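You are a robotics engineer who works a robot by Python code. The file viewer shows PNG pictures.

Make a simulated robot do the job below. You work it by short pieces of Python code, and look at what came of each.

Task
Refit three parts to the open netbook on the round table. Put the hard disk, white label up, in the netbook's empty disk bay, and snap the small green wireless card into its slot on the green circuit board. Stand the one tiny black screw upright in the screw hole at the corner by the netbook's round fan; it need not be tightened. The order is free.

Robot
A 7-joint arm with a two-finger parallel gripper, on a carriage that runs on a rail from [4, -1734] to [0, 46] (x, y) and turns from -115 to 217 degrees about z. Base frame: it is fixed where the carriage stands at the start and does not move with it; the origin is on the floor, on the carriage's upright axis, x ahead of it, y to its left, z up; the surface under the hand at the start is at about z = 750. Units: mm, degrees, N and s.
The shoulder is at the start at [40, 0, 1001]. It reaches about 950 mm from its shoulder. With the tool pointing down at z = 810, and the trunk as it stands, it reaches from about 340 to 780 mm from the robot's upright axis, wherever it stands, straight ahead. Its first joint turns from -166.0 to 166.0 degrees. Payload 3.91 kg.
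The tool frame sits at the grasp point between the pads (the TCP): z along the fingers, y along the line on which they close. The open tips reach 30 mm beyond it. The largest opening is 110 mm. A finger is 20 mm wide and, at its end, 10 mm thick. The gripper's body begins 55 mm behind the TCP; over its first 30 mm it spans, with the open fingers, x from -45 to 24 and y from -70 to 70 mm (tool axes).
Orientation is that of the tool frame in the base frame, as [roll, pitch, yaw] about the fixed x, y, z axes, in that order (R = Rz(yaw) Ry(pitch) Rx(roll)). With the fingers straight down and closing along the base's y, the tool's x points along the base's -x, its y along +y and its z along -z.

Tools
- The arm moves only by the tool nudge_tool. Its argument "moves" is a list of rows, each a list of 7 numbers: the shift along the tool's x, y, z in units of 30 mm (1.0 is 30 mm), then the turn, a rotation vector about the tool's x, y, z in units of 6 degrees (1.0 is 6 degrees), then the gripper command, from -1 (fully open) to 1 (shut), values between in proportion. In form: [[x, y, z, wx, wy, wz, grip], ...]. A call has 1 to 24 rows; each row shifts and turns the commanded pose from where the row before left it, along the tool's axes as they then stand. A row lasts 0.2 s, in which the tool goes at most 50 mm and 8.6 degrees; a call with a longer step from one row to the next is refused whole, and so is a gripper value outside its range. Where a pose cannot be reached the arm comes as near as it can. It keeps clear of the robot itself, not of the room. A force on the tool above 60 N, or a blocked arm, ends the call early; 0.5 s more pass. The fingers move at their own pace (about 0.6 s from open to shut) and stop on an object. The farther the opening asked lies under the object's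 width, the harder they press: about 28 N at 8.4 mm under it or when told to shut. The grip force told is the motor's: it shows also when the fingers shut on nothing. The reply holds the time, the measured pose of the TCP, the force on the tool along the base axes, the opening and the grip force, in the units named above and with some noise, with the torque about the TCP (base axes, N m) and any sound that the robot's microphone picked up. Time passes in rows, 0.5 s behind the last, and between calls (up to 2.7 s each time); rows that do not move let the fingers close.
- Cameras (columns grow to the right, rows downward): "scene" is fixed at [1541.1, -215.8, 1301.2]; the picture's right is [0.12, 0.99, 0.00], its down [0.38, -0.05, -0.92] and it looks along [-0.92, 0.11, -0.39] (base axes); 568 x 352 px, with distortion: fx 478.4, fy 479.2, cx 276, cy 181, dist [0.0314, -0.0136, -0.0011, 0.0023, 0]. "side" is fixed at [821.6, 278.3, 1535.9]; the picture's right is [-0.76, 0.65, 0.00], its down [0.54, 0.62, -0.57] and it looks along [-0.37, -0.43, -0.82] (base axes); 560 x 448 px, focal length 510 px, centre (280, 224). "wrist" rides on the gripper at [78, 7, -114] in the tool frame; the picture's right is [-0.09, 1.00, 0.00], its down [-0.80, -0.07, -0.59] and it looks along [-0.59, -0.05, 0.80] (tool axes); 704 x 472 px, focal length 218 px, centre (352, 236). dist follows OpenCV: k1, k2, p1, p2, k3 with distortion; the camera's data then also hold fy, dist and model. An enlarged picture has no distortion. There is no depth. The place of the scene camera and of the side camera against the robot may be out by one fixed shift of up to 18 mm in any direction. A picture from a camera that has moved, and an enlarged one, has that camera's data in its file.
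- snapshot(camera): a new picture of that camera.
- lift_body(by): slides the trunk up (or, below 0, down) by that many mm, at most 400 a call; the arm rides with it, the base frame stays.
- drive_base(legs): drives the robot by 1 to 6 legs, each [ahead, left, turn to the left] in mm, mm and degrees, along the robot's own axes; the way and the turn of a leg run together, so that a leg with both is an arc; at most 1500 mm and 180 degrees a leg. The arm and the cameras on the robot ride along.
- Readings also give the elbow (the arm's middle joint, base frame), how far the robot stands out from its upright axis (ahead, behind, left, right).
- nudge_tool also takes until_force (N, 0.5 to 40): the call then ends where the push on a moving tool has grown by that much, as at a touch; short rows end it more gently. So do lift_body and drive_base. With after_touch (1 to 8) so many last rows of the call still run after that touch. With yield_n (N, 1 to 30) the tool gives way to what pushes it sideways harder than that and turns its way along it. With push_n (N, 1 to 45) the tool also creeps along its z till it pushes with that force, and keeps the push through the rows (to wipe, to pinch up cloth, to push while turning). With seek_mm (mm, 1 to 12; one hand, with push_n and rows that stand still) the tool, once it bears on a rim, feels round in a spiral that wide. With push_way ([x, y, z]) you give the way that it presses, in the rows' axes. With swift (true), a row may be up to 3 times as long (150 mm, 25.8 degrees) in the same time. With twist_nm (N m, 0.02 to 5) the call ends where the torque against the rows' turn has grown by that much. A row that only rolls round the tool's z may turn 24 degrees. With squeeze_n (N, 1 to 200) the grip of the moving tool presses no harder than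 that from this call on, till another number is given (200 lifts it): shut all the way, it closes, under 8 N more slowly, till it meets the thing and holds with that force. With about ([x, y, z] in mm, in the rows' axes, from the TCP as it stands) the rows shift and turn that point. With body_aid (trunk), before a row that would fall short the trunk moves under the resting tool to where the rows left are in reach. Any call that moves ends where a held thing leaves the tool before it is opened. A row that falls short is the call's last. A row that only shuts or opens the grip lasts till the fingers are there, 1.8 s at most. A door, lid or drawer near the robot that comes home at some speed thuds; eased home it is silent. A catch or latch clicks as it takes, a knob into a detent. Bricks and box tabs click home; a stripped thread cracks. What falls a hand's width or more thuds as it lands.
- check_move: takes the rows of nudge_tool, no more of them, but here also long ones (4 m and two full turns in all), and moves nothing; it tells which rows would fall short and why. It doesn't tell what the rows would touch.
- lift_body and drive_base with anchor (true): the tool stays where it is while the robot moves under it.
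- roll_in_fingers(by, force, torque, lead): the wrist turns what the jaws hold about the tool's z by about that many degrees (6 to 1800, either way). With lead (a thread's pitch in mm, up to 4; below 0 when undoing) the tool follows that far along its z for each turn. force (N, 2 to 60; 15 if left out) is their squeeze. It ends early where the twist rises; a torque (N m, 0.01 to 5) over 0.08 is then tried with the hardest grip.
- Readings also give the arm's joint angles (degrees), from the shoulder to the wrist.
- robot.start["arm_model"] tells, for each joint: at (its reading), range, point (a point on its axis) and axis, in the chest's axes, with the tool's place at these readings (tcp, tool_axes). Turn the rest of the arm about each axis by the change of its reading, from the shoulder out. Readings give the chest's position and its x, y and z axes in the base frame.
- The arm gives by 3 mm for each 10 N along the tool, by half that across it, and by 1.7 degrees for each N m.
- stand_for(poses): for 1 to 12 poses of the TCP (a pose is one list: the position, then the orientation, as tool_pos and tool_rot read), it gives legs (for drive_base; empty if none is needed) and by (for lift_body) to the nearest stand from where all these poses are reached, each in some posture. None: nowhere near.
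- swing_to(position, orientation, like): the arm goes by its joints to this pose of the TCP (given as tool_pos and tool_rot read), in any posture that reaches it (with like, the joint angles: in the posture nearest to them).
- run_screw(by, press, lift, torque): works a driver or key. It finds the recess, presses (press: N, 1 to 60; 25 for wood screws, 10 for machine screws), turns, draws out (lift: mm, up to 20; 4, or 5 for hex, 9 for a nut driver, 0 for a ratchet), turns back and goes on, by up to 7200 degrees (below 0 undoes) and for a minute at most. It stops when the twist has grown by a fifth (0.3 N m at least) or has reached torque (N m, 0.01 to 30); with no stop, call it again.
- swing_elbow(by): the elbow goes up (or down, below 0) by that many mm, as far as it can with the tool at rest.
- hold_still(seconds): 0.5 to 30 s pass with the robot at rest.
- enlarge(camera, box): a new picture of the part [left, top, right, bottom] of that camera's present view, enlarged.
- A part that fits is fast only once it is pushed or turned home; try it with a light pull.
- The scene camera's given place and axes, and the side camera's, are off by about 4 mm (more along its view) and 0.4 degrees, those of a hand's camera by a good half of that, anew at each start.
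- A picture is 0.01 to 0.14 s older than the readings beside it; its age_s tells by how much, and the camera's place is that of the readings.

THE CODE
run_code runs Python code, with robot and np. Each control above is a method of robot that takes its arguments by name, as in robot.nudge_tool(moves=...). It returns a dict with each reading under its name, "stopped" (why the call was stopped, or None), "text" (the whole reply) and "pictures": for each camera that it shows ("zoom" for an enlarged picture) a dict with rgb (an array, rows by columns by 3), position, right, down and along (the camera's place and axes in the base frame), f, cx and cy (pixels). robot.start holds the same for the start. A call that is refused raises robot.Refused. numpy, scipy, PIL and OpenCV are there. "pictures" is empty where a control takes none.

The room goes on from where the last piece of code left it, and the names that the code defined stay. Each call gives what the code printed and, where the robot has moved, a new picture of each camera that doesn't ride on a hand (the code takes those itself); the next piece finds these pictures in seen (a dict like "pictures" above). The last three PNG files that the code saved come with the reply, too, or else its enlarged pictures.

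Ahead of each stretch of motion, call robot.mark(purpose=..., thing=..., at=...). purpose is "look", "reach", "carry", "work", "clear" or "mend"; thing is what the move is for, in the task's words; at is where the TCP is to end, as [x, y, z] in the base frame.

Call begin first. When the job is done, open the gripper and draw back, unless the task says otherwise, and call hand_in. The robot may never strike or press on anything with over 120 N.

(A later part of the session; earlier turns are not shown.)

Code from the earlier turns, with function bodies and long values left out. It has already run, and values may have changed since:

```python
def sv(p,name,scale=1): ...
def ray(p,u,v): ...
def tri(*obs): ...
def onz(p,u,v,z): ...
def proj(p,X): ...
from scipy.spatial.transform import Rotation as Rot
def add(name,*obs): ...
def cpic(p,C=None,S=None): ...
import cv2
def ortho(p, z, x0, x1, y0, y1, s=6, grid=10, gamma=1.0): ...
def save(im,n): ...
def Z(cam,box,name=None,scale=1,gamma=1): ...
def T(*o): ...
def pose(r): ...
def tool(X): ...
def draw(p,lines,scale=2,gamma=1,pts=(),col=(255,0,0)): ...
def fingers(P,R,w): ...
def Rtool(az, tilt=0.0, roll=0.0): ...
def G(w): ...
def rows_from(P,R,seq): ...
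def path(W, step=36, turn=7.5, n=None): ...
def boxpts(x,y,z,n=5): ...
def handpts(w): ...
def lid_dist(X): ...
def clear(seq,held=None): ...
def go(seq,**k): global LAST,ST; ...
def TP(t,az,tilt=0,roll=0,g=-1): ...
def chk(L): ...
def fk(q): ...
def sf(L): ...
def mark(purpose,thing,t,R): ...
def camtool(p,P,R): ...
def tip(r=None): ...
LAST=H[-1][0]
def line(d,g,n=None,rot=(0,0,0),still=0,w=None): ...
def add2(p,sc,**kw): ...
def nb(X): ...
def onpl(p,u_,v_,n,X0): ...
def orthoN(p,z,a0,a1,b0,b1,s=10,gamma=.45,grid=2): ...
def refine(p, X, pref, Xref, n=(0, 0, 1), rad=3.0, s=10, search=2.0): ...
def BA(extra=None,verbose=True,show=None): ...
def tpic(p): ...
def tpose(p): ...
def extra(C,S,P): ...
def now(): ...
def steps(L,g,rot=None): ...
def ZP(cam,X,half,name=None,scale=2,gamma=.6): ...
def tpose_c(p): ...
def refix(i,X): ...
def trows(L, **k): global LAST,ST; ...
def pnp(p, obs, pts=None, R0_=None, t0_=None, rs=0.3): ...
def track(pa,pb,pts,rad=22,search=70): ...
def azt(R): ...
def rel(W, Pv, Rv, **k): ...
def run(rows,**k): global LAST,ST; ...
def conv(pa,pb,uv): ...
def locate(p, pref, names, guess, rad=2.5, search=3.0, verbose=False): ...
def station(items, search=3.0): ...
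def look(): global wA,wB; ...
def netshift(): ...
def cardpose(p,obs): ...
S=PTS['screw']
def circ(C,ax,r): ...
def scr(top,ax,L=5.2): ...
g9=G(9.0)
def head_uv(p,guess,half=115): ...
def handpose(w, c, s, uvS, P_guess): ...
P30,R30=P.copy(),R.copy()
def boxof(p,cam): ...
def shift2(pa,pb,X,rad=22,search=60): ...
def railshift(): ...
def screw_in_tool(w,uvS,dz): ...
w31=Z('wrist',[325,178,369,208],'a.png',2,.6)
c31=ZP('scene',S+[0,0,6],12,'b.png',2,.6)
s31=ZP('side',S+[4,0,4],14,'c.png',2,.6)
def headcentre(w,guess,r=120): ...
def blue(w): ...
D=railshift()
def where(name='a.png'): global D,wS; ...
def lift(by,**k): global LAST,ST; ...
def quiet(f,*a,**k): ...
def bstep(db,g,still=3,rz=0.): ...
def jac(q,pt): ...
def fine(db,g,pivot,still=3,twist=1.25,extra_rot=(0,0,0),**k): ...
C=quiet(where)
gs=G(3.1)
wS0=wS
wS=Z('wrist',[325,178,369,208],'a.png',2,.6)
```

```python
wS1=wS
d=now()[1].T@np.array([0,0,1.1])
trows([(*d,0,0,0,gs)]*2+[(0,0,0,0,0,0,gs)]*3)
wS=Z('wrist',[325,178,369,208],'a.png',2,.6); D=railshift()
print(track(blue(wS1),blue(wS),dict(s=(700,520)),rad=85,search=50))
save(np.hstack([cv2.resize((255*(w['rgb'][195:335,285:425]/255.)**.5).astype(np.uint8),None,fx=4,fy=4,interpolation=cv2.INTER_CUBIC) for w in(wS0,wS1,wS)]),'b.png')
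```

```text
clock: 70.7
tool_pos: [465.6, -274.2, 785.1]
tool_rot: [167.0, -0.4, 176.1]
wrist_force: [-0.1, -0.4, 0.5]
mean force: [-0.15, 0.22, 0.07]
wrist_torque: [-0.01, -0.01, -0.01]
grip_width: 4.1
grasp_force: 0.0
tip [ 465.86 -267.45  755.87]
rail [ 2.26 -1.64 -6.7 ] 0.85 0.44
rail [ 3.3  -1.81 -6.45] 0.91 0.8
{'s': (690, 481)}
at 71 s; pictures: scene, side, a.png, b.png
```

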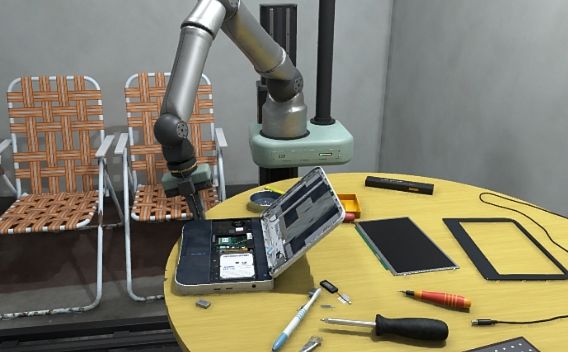

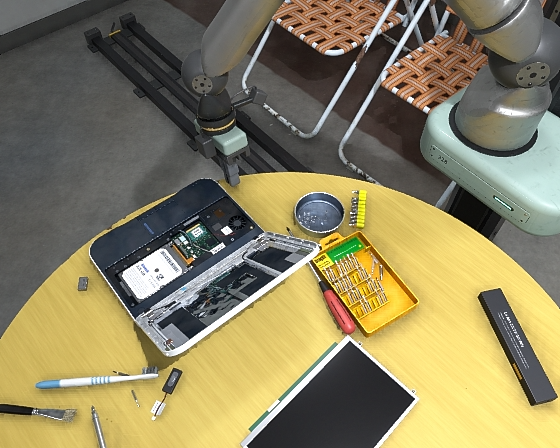

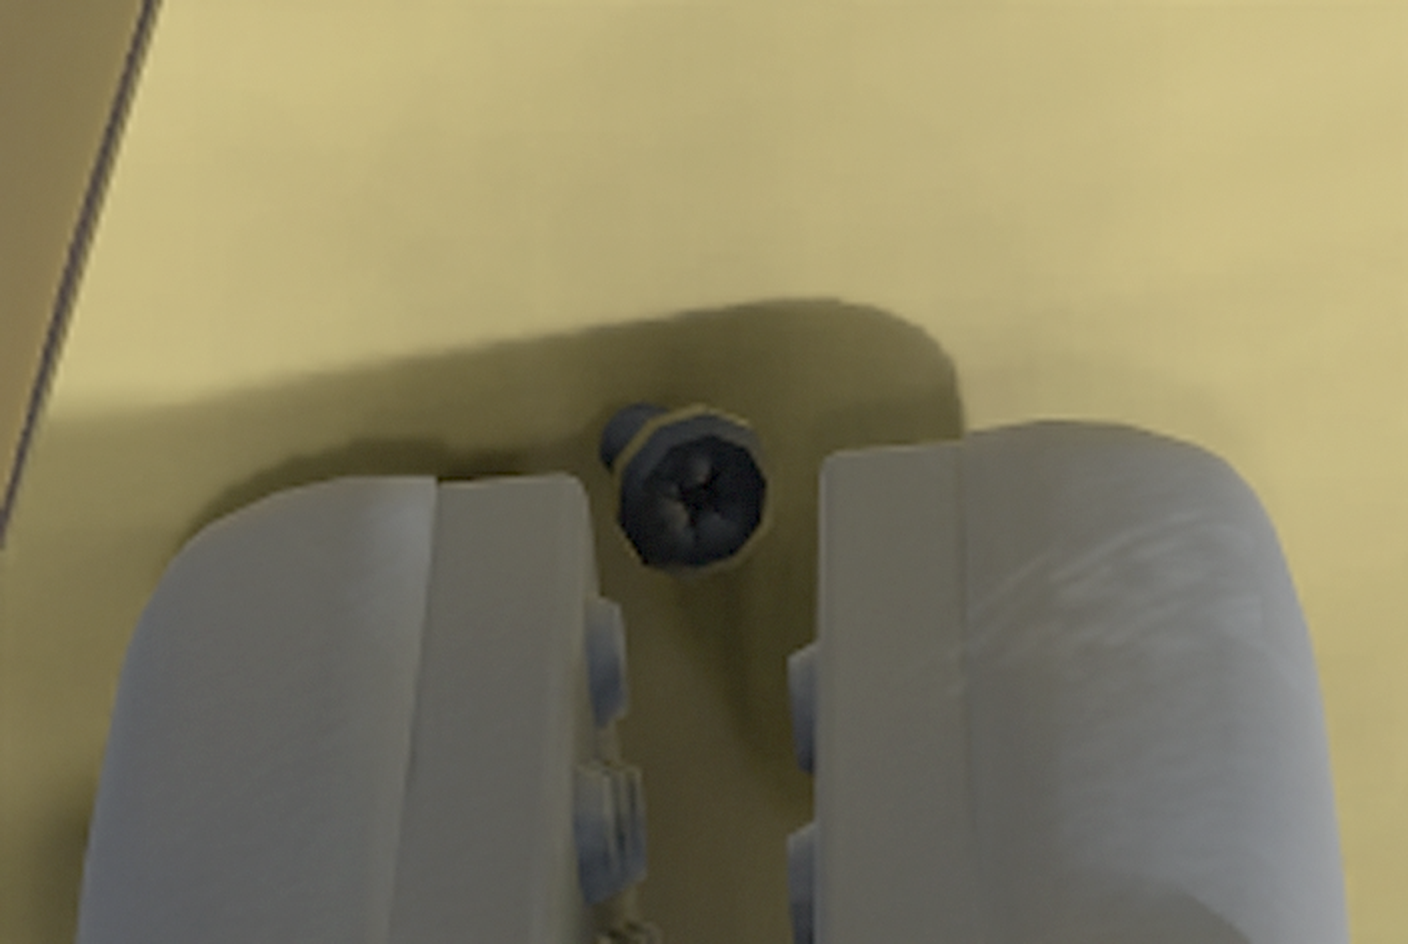

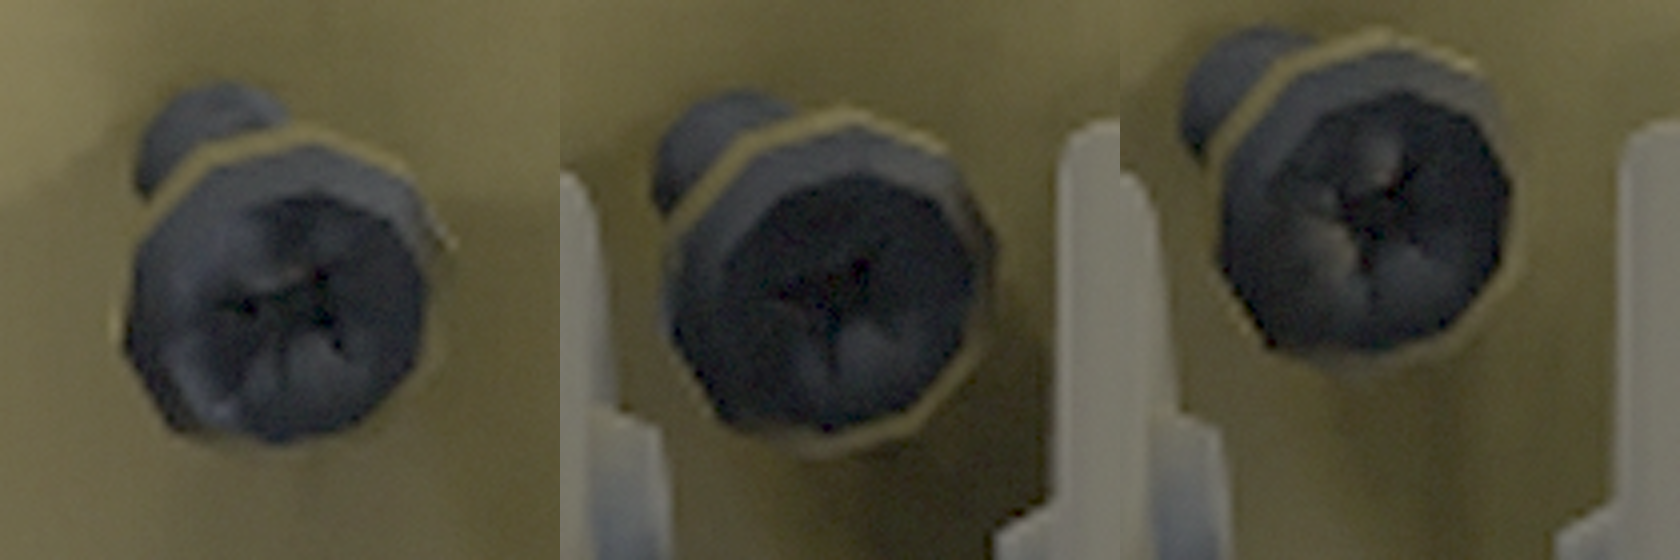

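```python
mark('mend','black screw',[465.5,-267,753],now()[1])
g8=G(8.3)
trows([(0,0,0,0,0,0,g8)]*3)
wS2=wS; wS=Z('wrist',[325,178,369,208],'a.png',2,.6); c34=ZP('scene',S+[0,0,3],7,'c.png',2,.45)
save(np.hstack([cv2.resize((255*(w['rgb'][185:325,275:415]/255.)**.5).astype(np.uint8),None,fx=4,fy=4,interpolation=cv2.INTER_CUBIC) for w in(wS0,wS2,wS)]),'b.png')
```

```text
clock: 71.7
tool_pos: [465.6, -274.2, 785.1]
tool_rot: [167.0, -0.4, 176.1]
wrist_force: [0.3, -0.5, 0.4]
mean force: [-0.01, 0.09, 0.07]
wrist_torque: [-0.03, -0.01, 0.01]
grip_width: 7.9
grasp_force: 0.0
tip [ 465.86 -267.45  755.87]
at 72 s; pictures: scene, side, a.png, c.png, b.png
```

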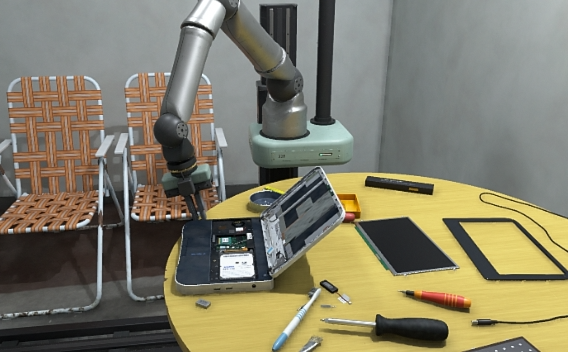

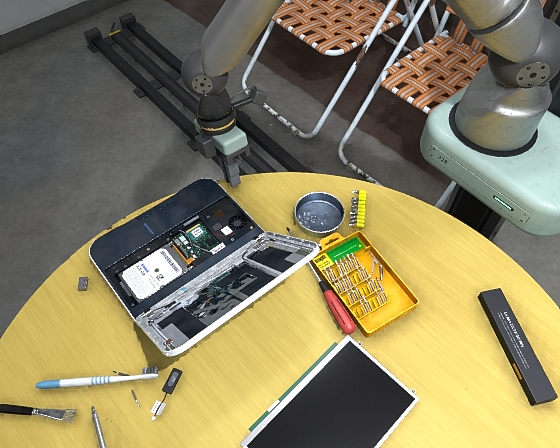

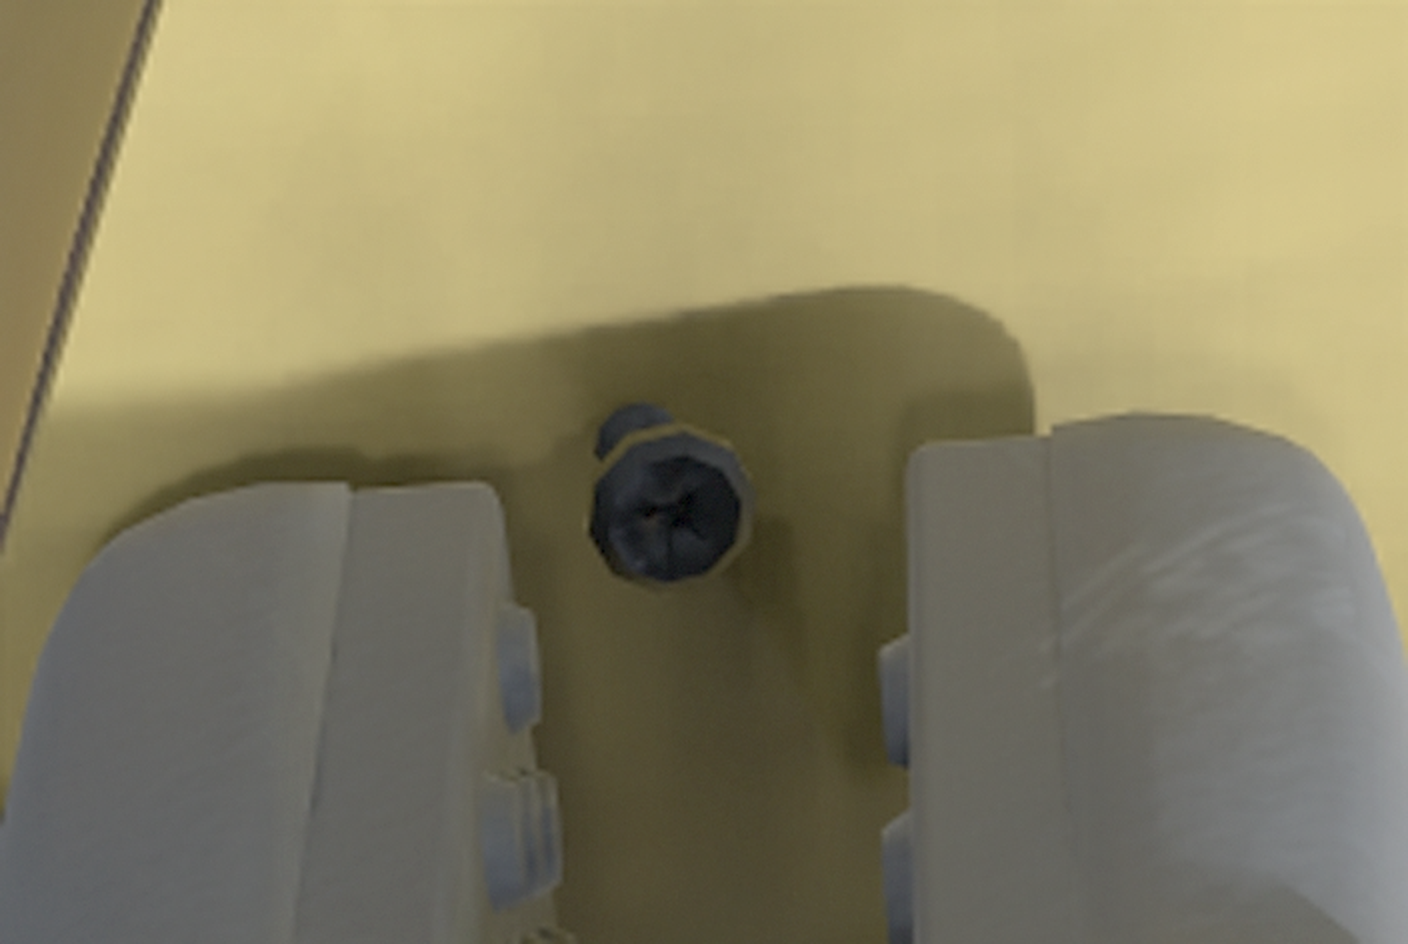

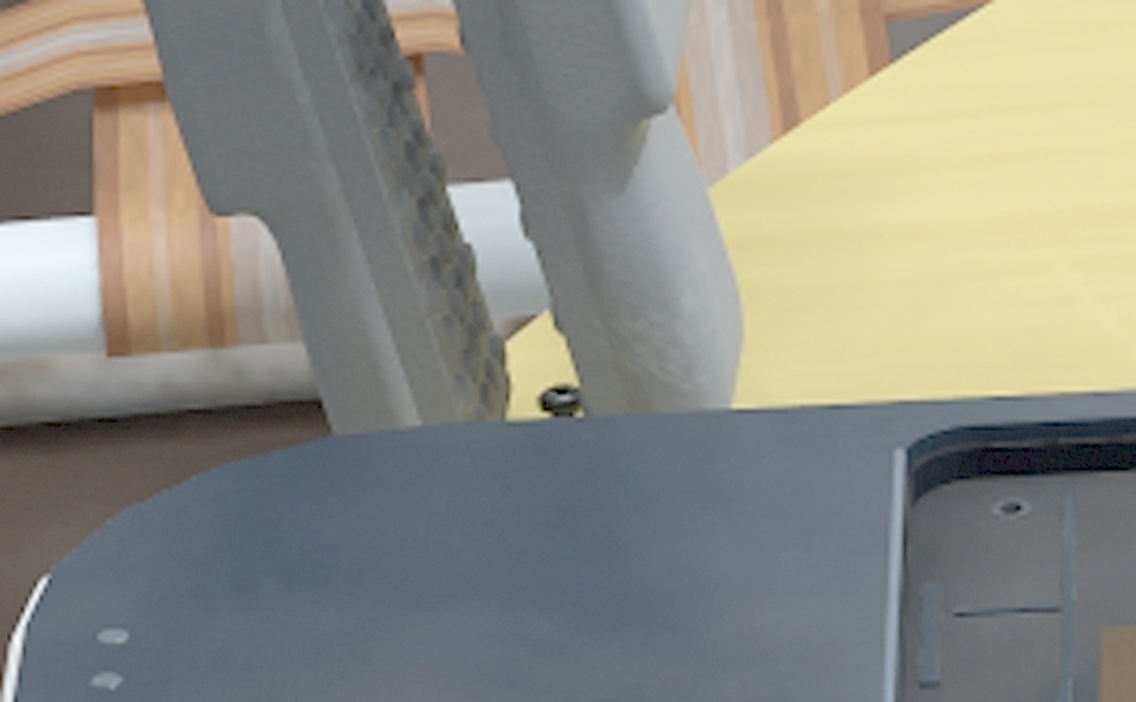

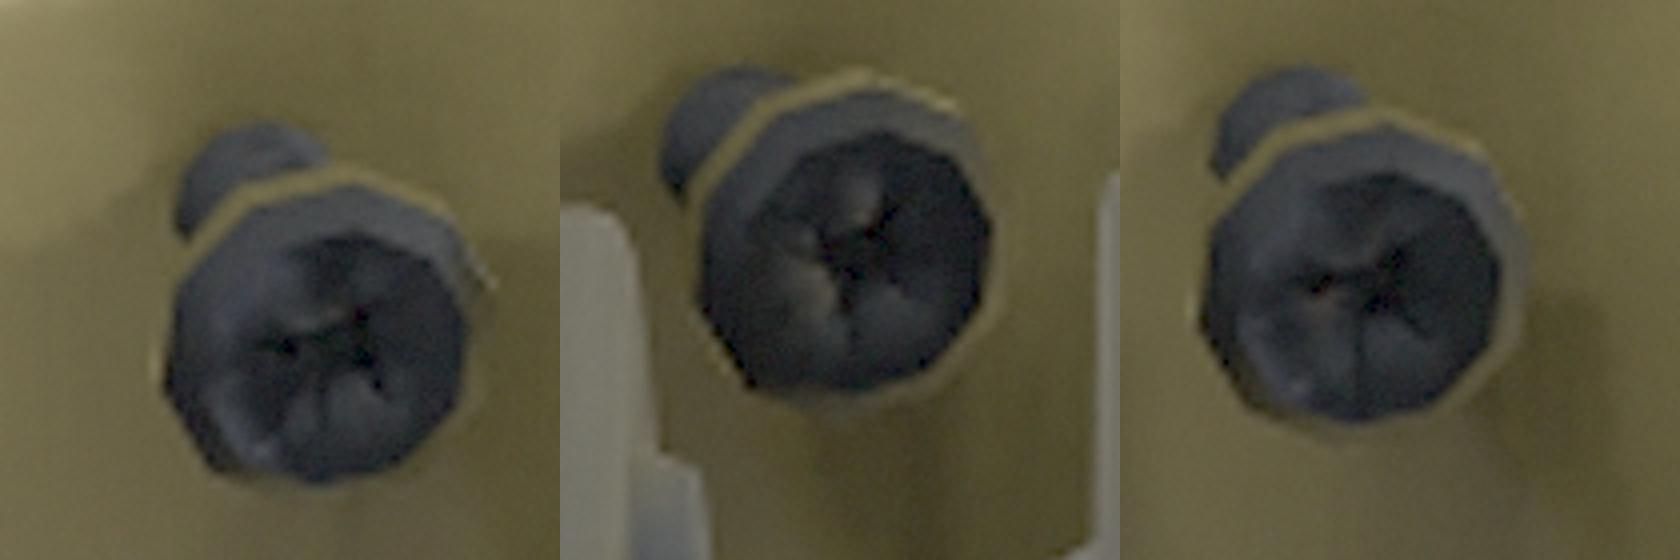

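```python
def tri2(*obs):
    A=np.zeros((3,3));bb=np.zeros(3)
    for p,uv in obs:
        o,d=ray(cpic(p),*uv);M=np.eye(3)-np.outer(d,d);A+=M;bb+=M@o
    return np.linalg.solve(A,bb)
X31=tri2((s31,(463/2,368/2)),(c31,(695/2,140/2))); P31=P30+[1.0,.22,-7.05]; v31=R30.T@(X31-P31); print(v31)
RB=R30@Rot.from_euler('xyz',[167.15,0.1,178.6],degrees=True).as_matrix().T
def where2(w,ref=None):
    global wS
    c=ZP('scene',S+[0,0,6],12); s=ZP('side',S+[4,0,4],14)
    (a,m1),(b,m2)=shift2(c31,c,X31,22,50),shift2(s31,s,X31,25,50); X=tri2((c,a),(s,b)); R=RB@now()[1]
    P=X-R@(v31+[0,(w-10)/2,0]); up=R.T@np.array([0,0,1.])
    wS=Z('wrist',[325,178,369,208],'a.png',2,.6)
    uv=track(blue(w31),blue(wS),dict(s=(678,515)),rad=100,search=90)['s']; uv=(uv[0]+4,uv[1]+13)
    o,d=ray(cpic(tpic(wS)),uv[0]/2,uv[1]/2); C=o+d*(S[2]-P[2]-o@up)/(d@up)-.55*up
    print('match',round(m1,2),round(m2,2),uv,'C',C,'edge height',(4.6+(np.array([C[0],1.9,30.93])-C)@up).round(2),azt(R)); return C
C=where2(8)
Qr=Rot.from_rotvec([3.5,0,0],degrees=True).as_matrix(); Tt=np.array([7.7,0,30.0]); dP=C-Qr@Tt; print(dP)
I=np.eye(3); Qh=Rot.from_rotvec([1.75,0,0],degrees=True).as_matrix()
if abs(C[2]-31.7)<.6:
    run(rows_from(np.zeros(3),I,[(dP/2,Qh,g8)]+[(dP,Qr,g8)]*4))
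    C=where2(8)
```

```text
[-9.78 18.98  1.07]
match 0.93 0.99 (674, 511) C [ 7.96 -0.95 31.78] edge height 6.06 [176.36  -0.33 -12.99]
[0.26 0.89 1.83]
clock: 72.8
tool_pos: [464.5, -273.5, 783.8]
tool_rot: [170.2, -0.4, 176.1]
wrist_force: [0.4, 0.7, 0.4]
mean force: [-0.24, -0.37, -0.11]
wrist_torque: [0.01, -0.01, -0.01]
grip_width: 7.9
grasp_force: 0.2
tip [ 464.64 -268.39  754.24]
match 0.97 0.98 (735, 561) C [ 7.2   0.46 30.46] edge height 4.38 [176.36  -0.33  -9.79]
at 73 s; pictures: scene, side, a.png
```

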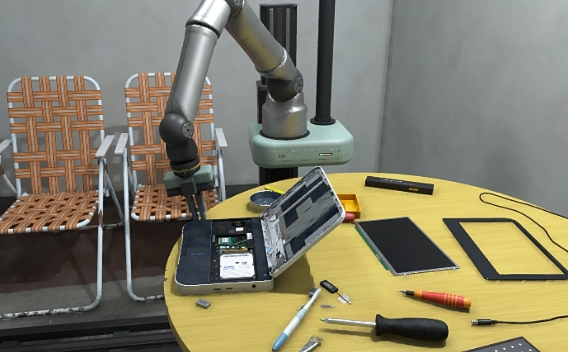

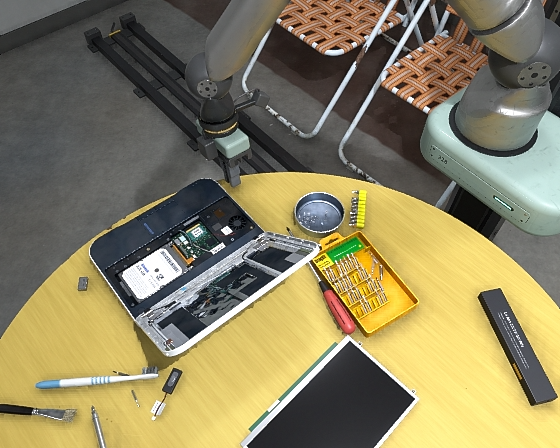

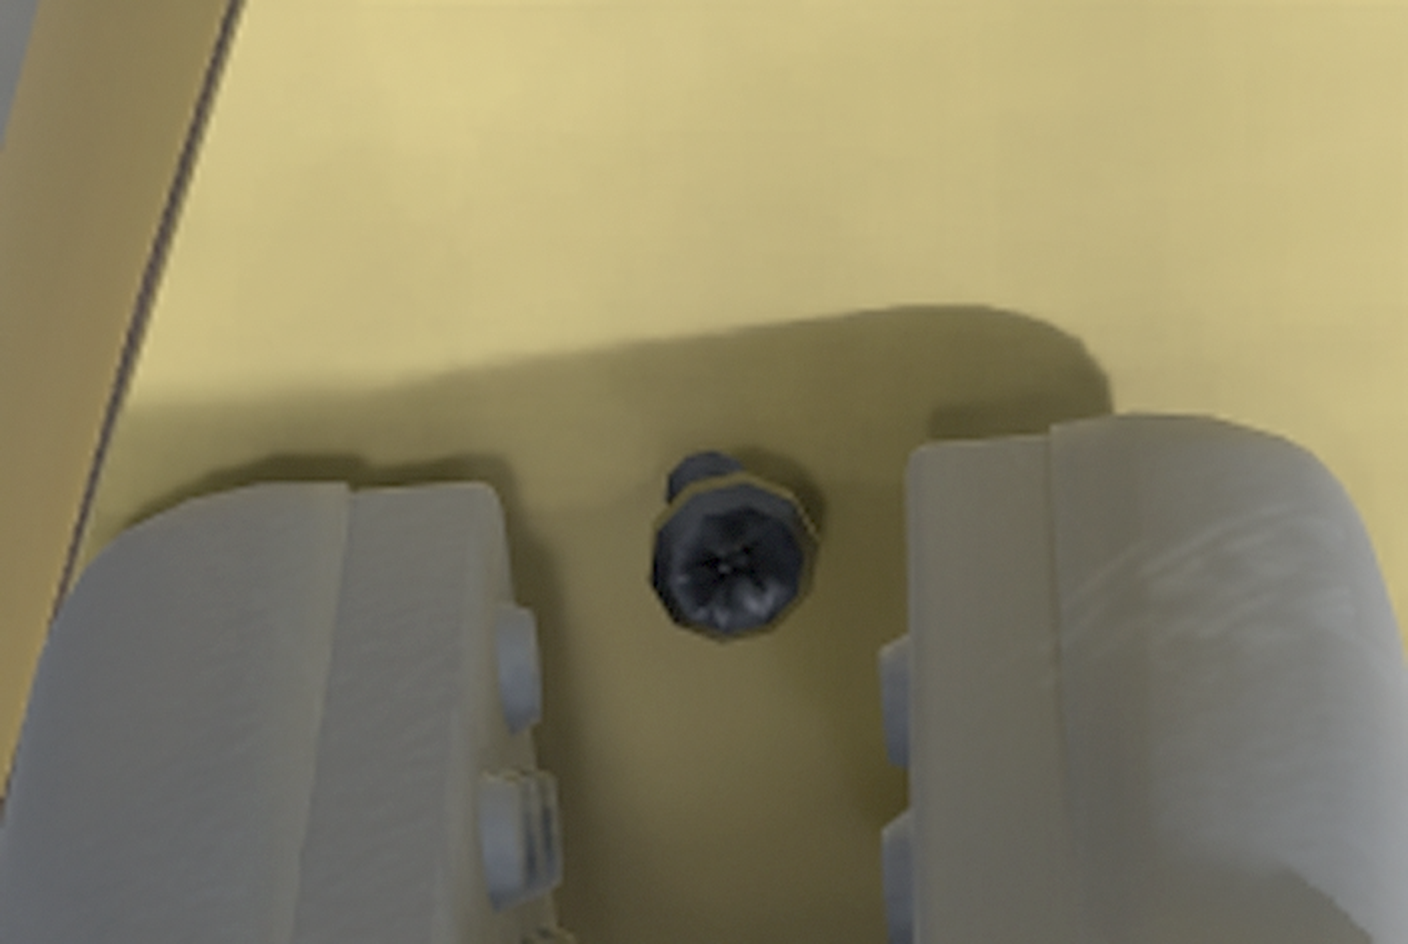

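```python
def turn(rv,g,still=3):
    quiet(run,[[0,0,0,*[float(x)/6 for x in rv],g]]+[[0,0,0,0,0,0,g]]*still)
rv=np.array([-.1,-1.75,3.0]); print(Rot.from_rotvec(rv,degrees=True).as_matrix().T@C)
turn(rv,g8); C=where2(8)
```

```text
[ 8.14  0.   30.23]
match 0.97 0.98 (682, 523) C [ 8.37 -0.65 30.25] edge height 4.36 [172.86   0.67  -9.59]
at 74 s; pictures: scene, side, a.png
```

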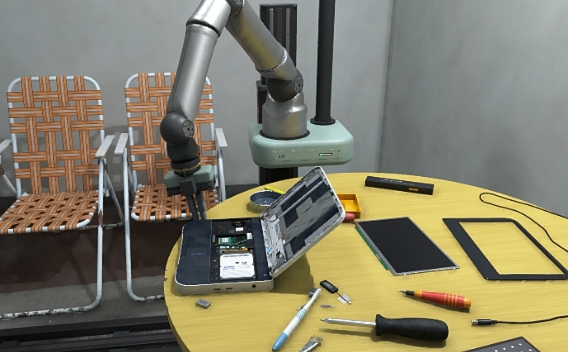

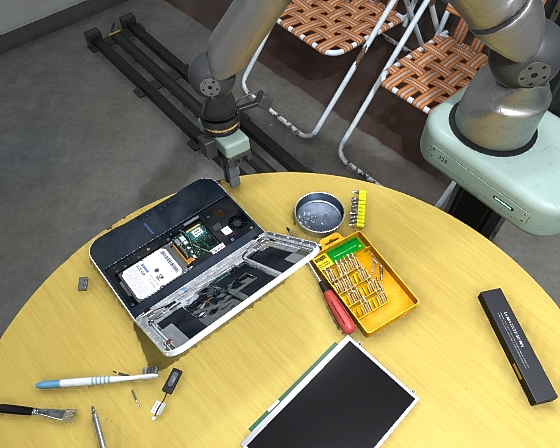

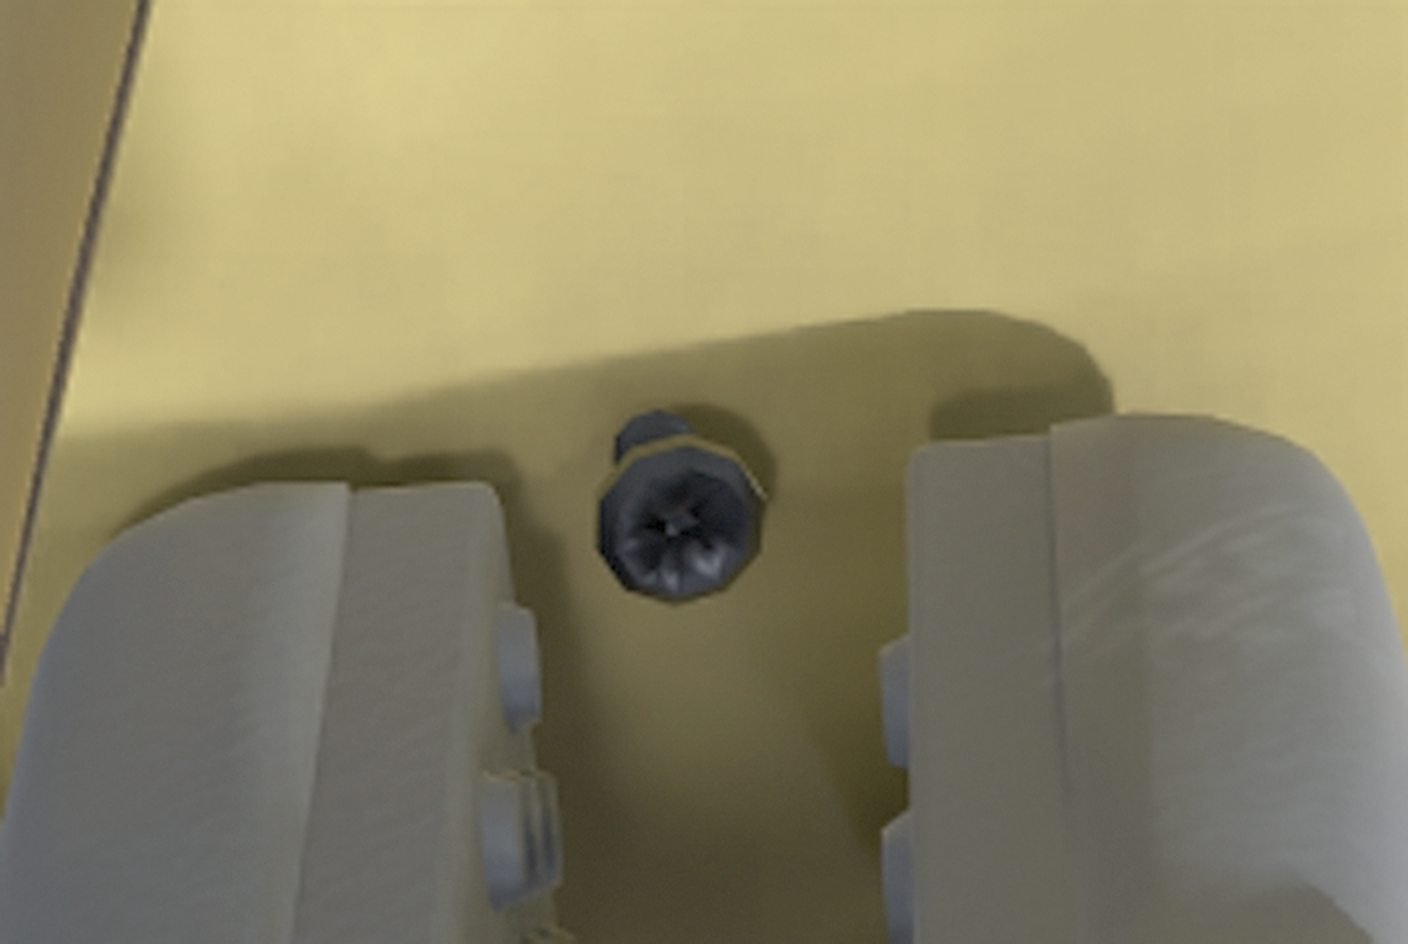

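```python
for i in range(2):
    th=np.degrees(np.arctan2(C[1]-.05,C[0])); print('twist',th,Rot.from_rotvec([0,0,th],degrees=True).as_matrix().T@C)
    turn([0,0,th],g8); C=where2(8); print(LAST['joint angles'])
    if abs(C[1]-.05)<.17: break
```

```text
twist -4.8007174578792355 [ 8.4   0.05 30.25]
match 0.97 0.99 (718, 507) C [ 8.7   0.21 30.27] edge height 4.23 [177.76   1.57  -9.68]
[43.4, 42.1, 9.3, 103.2, 4.0, 39.2, -37.0]
at 75 s; pictures: scene, side, a.png
```

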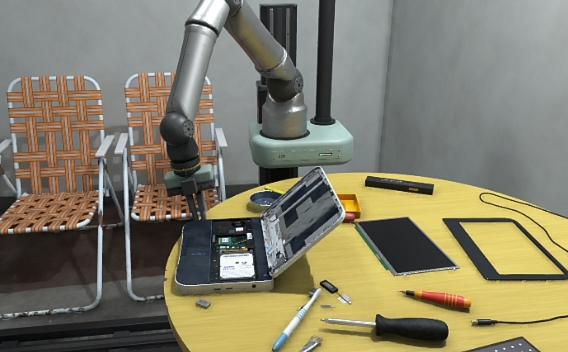

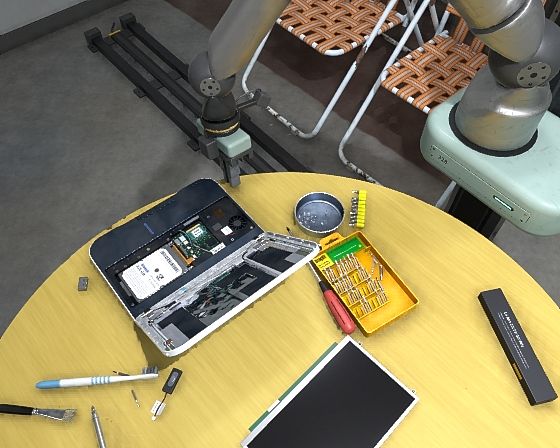

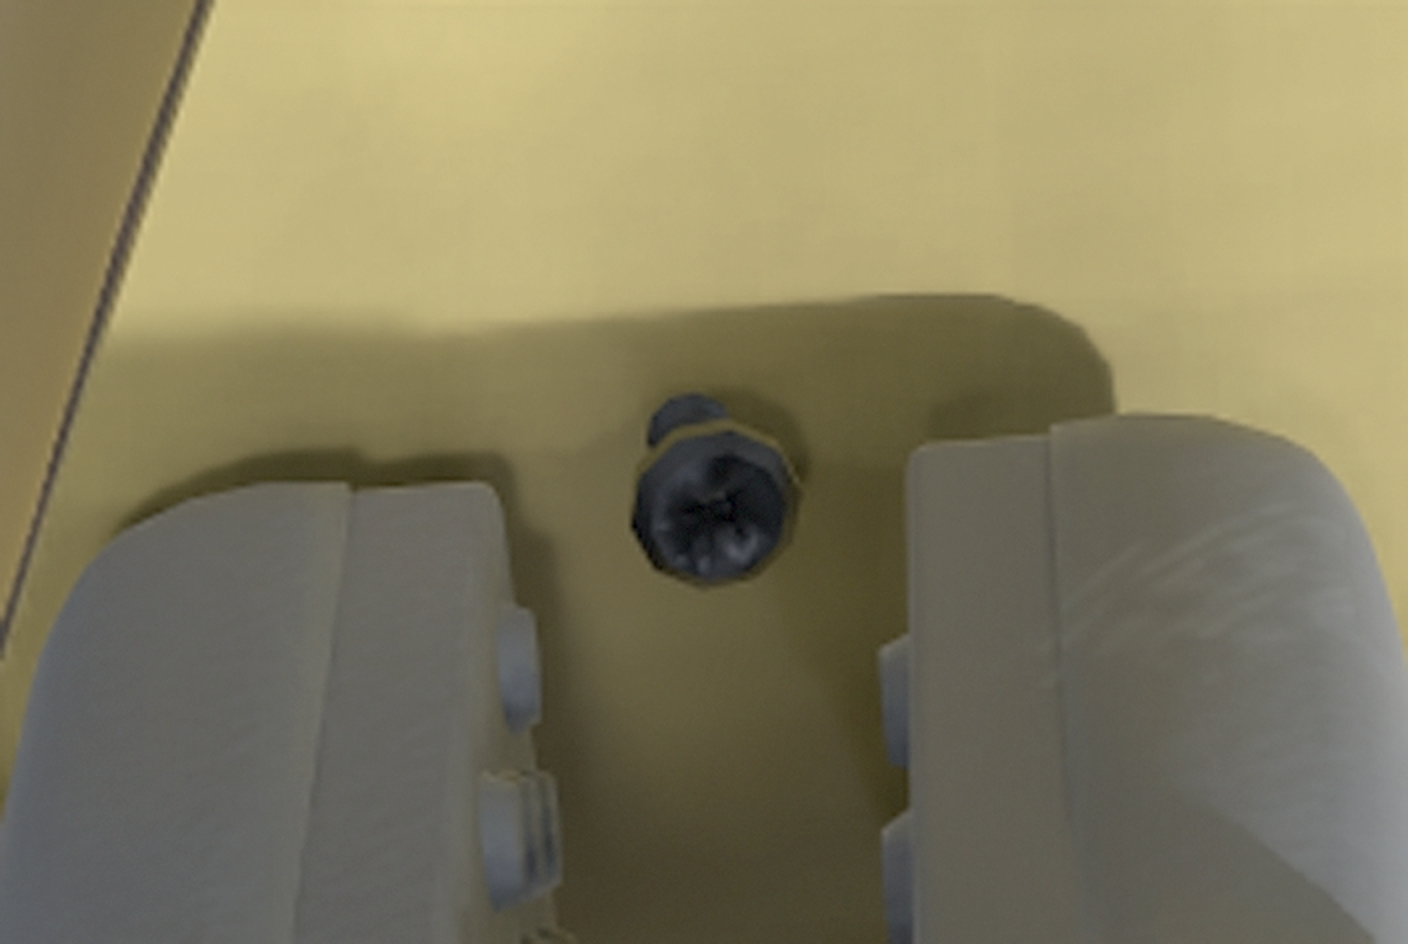

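```python
quiet(trows,[(1.05,.1,.2,0,0,0,g8)]+[(0,0,0,0,0,0,g8)]*3); C=where2(8); print(LAST['joint angles'])
```

```text
match 0.97 0.99 (715, 547) C [ 7.62  0.03 30.43] edge height 4.42 [177.66   1.57  -9.48]
[43.4, 42.1, 9.3, 103.4, 4.0, 39.1, -37.0]
at 76 s; pictures: scene, side, a.png
```

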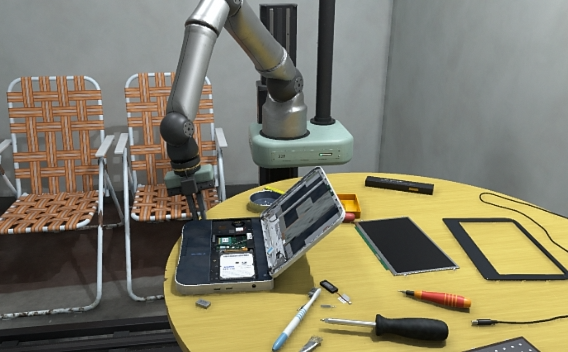

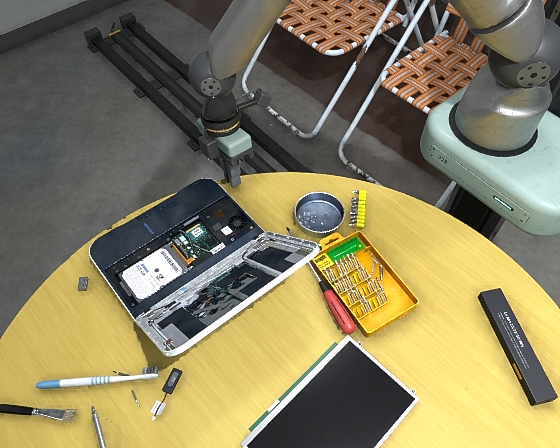

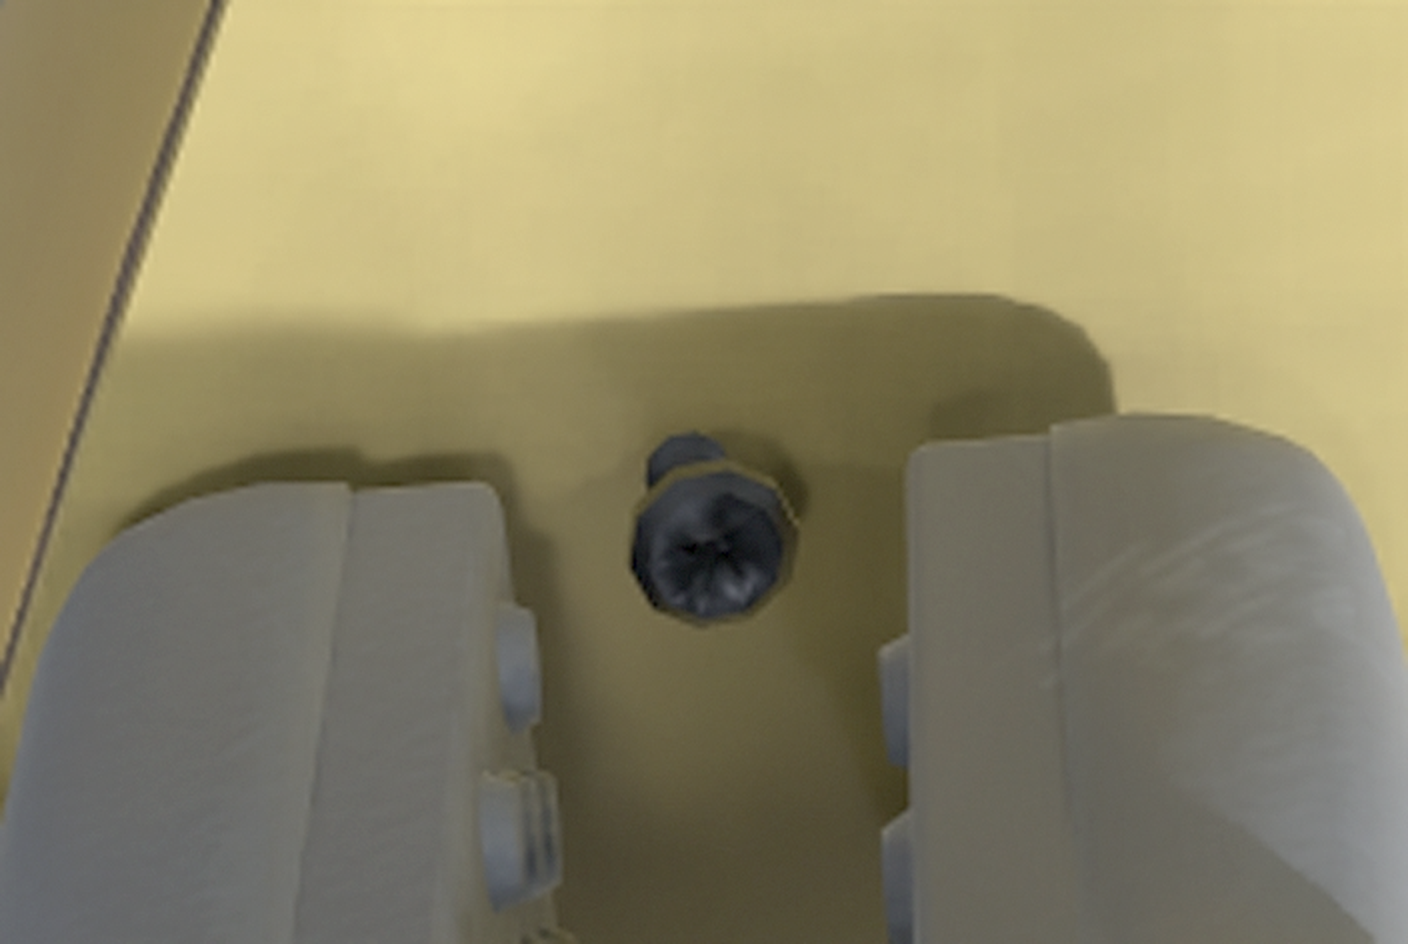

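```python
quiet(trows,[(0,0,.2,0,-.6,0,g8)]+[(0,0,0,0,0,0,g8)]*3); C=where2(8); print(LAST['joint angles'])
```

```text
match 0.97 0.98 (722, 567) C [ 7.6   0.21 29.43] edge height 3.4 [177.76   2.07  -9.48]
[43.8, 42.0, 9.6, 103.8, 4.2, 38.4, -37.4]
at 77 s; pictures: scene, side, a.png
```

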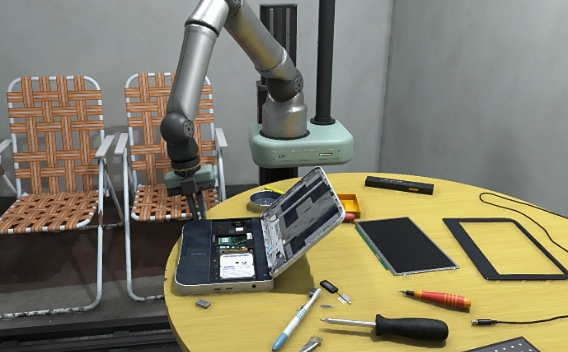

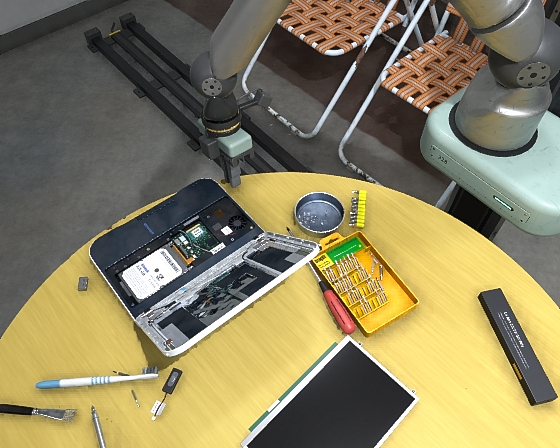

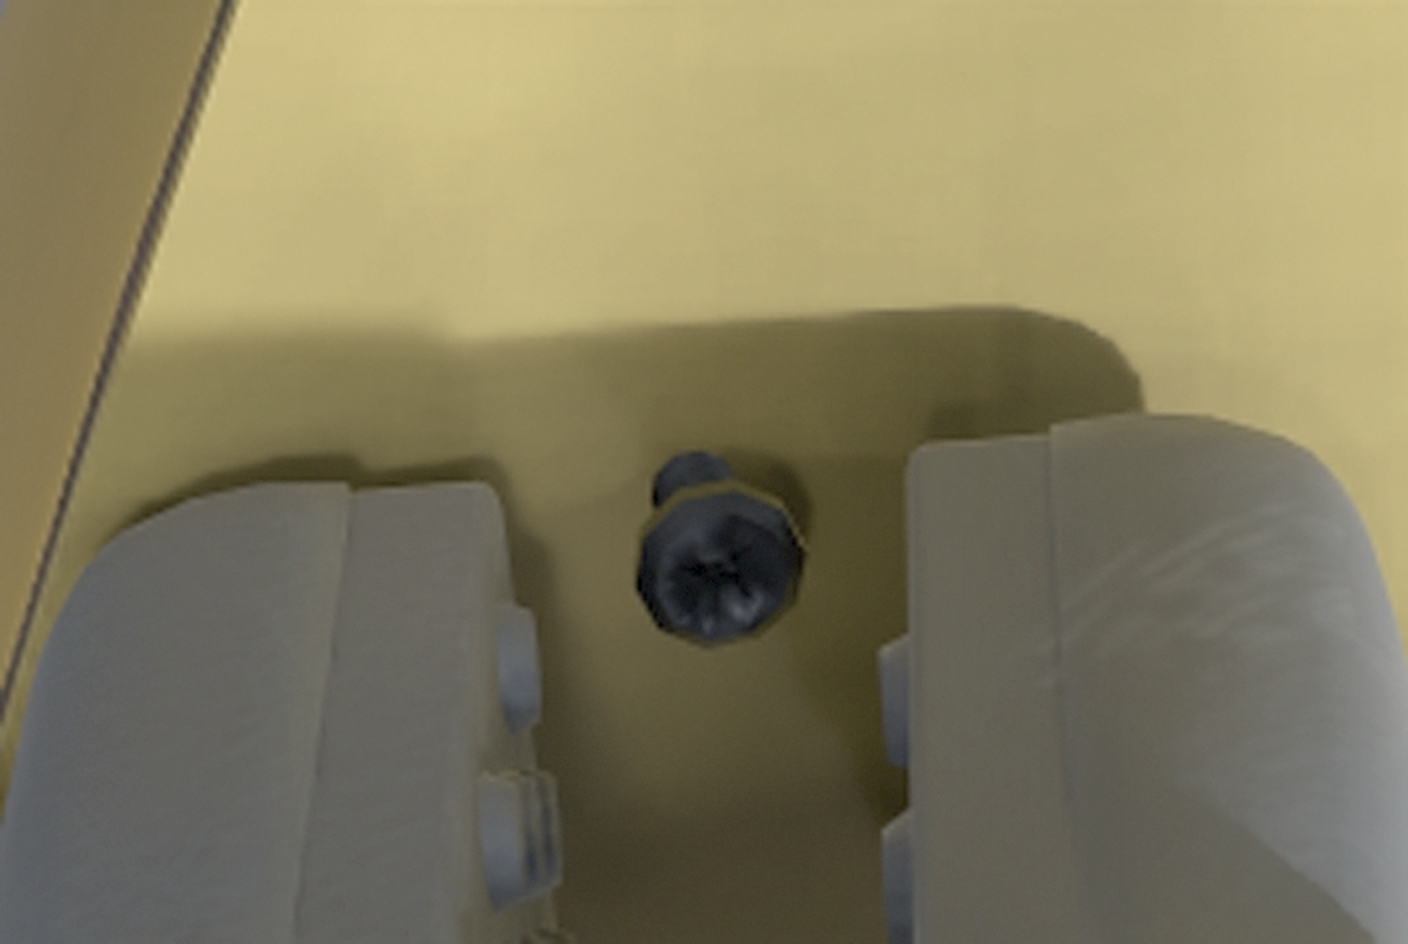

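```python
C=where2(8)
print(C)
```

```text
match 0.97 0.98 (722, 567) C [ 7.6   0.21 29.43] edge height 3.4 [177.76   2.07  -9.48]
[ 7.6   0.21 29.43]
at 77 s; pictures: a.png
```

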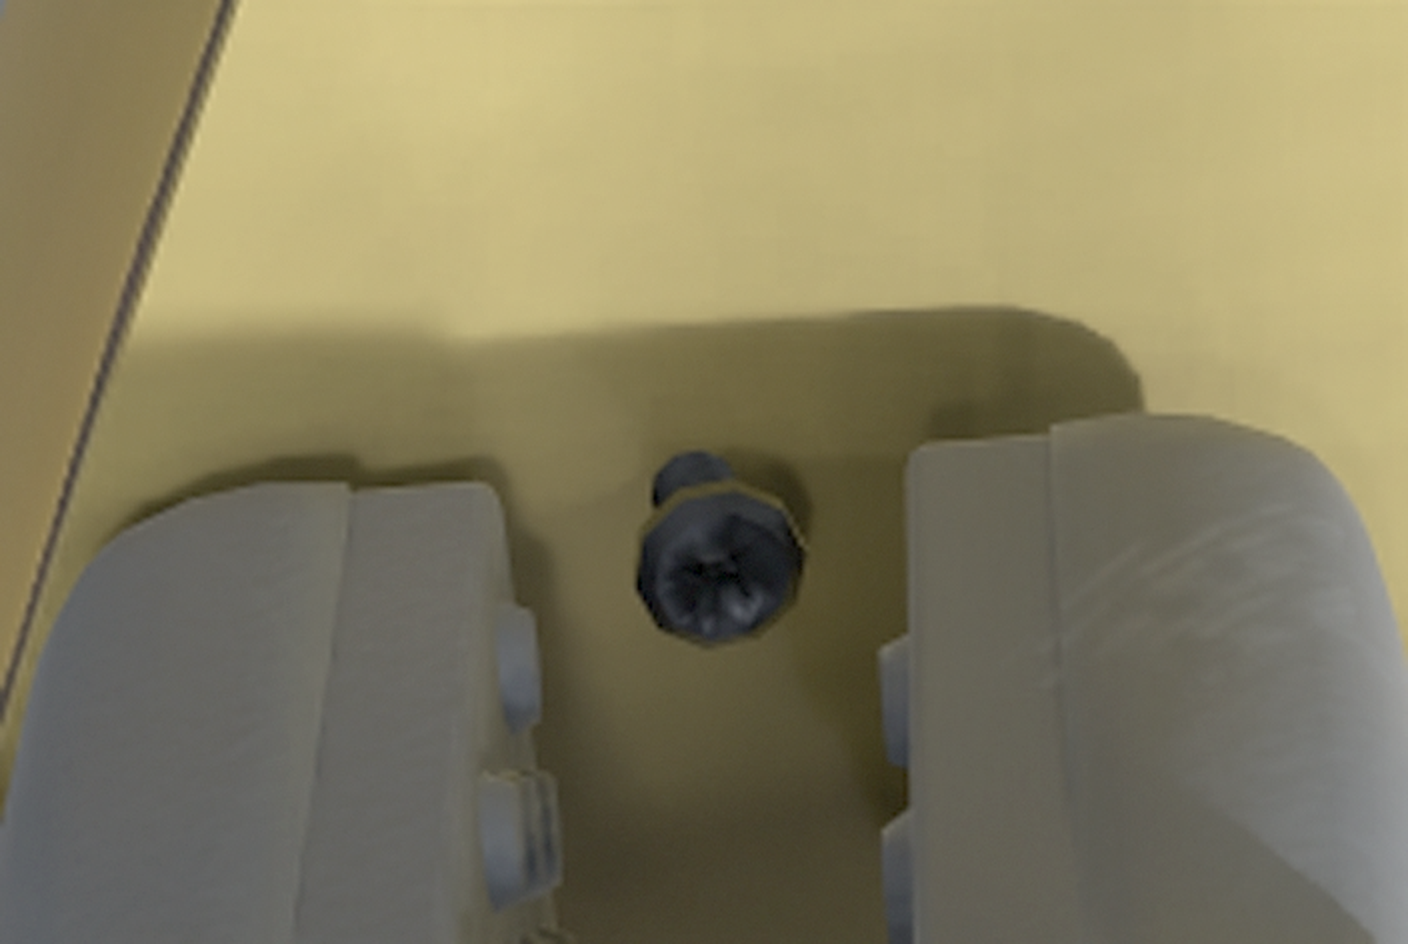

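```python
bstep([0,0,.65],g8,still=4)
C=where2(8)
```

```text
match 0.97 0.99 (715, 548) C [ 7.62  0.03 30.4 ] edge height 4.38 [177.76   2.07  -9.48]
at 78 s; pictures: scene, side, a.png
```

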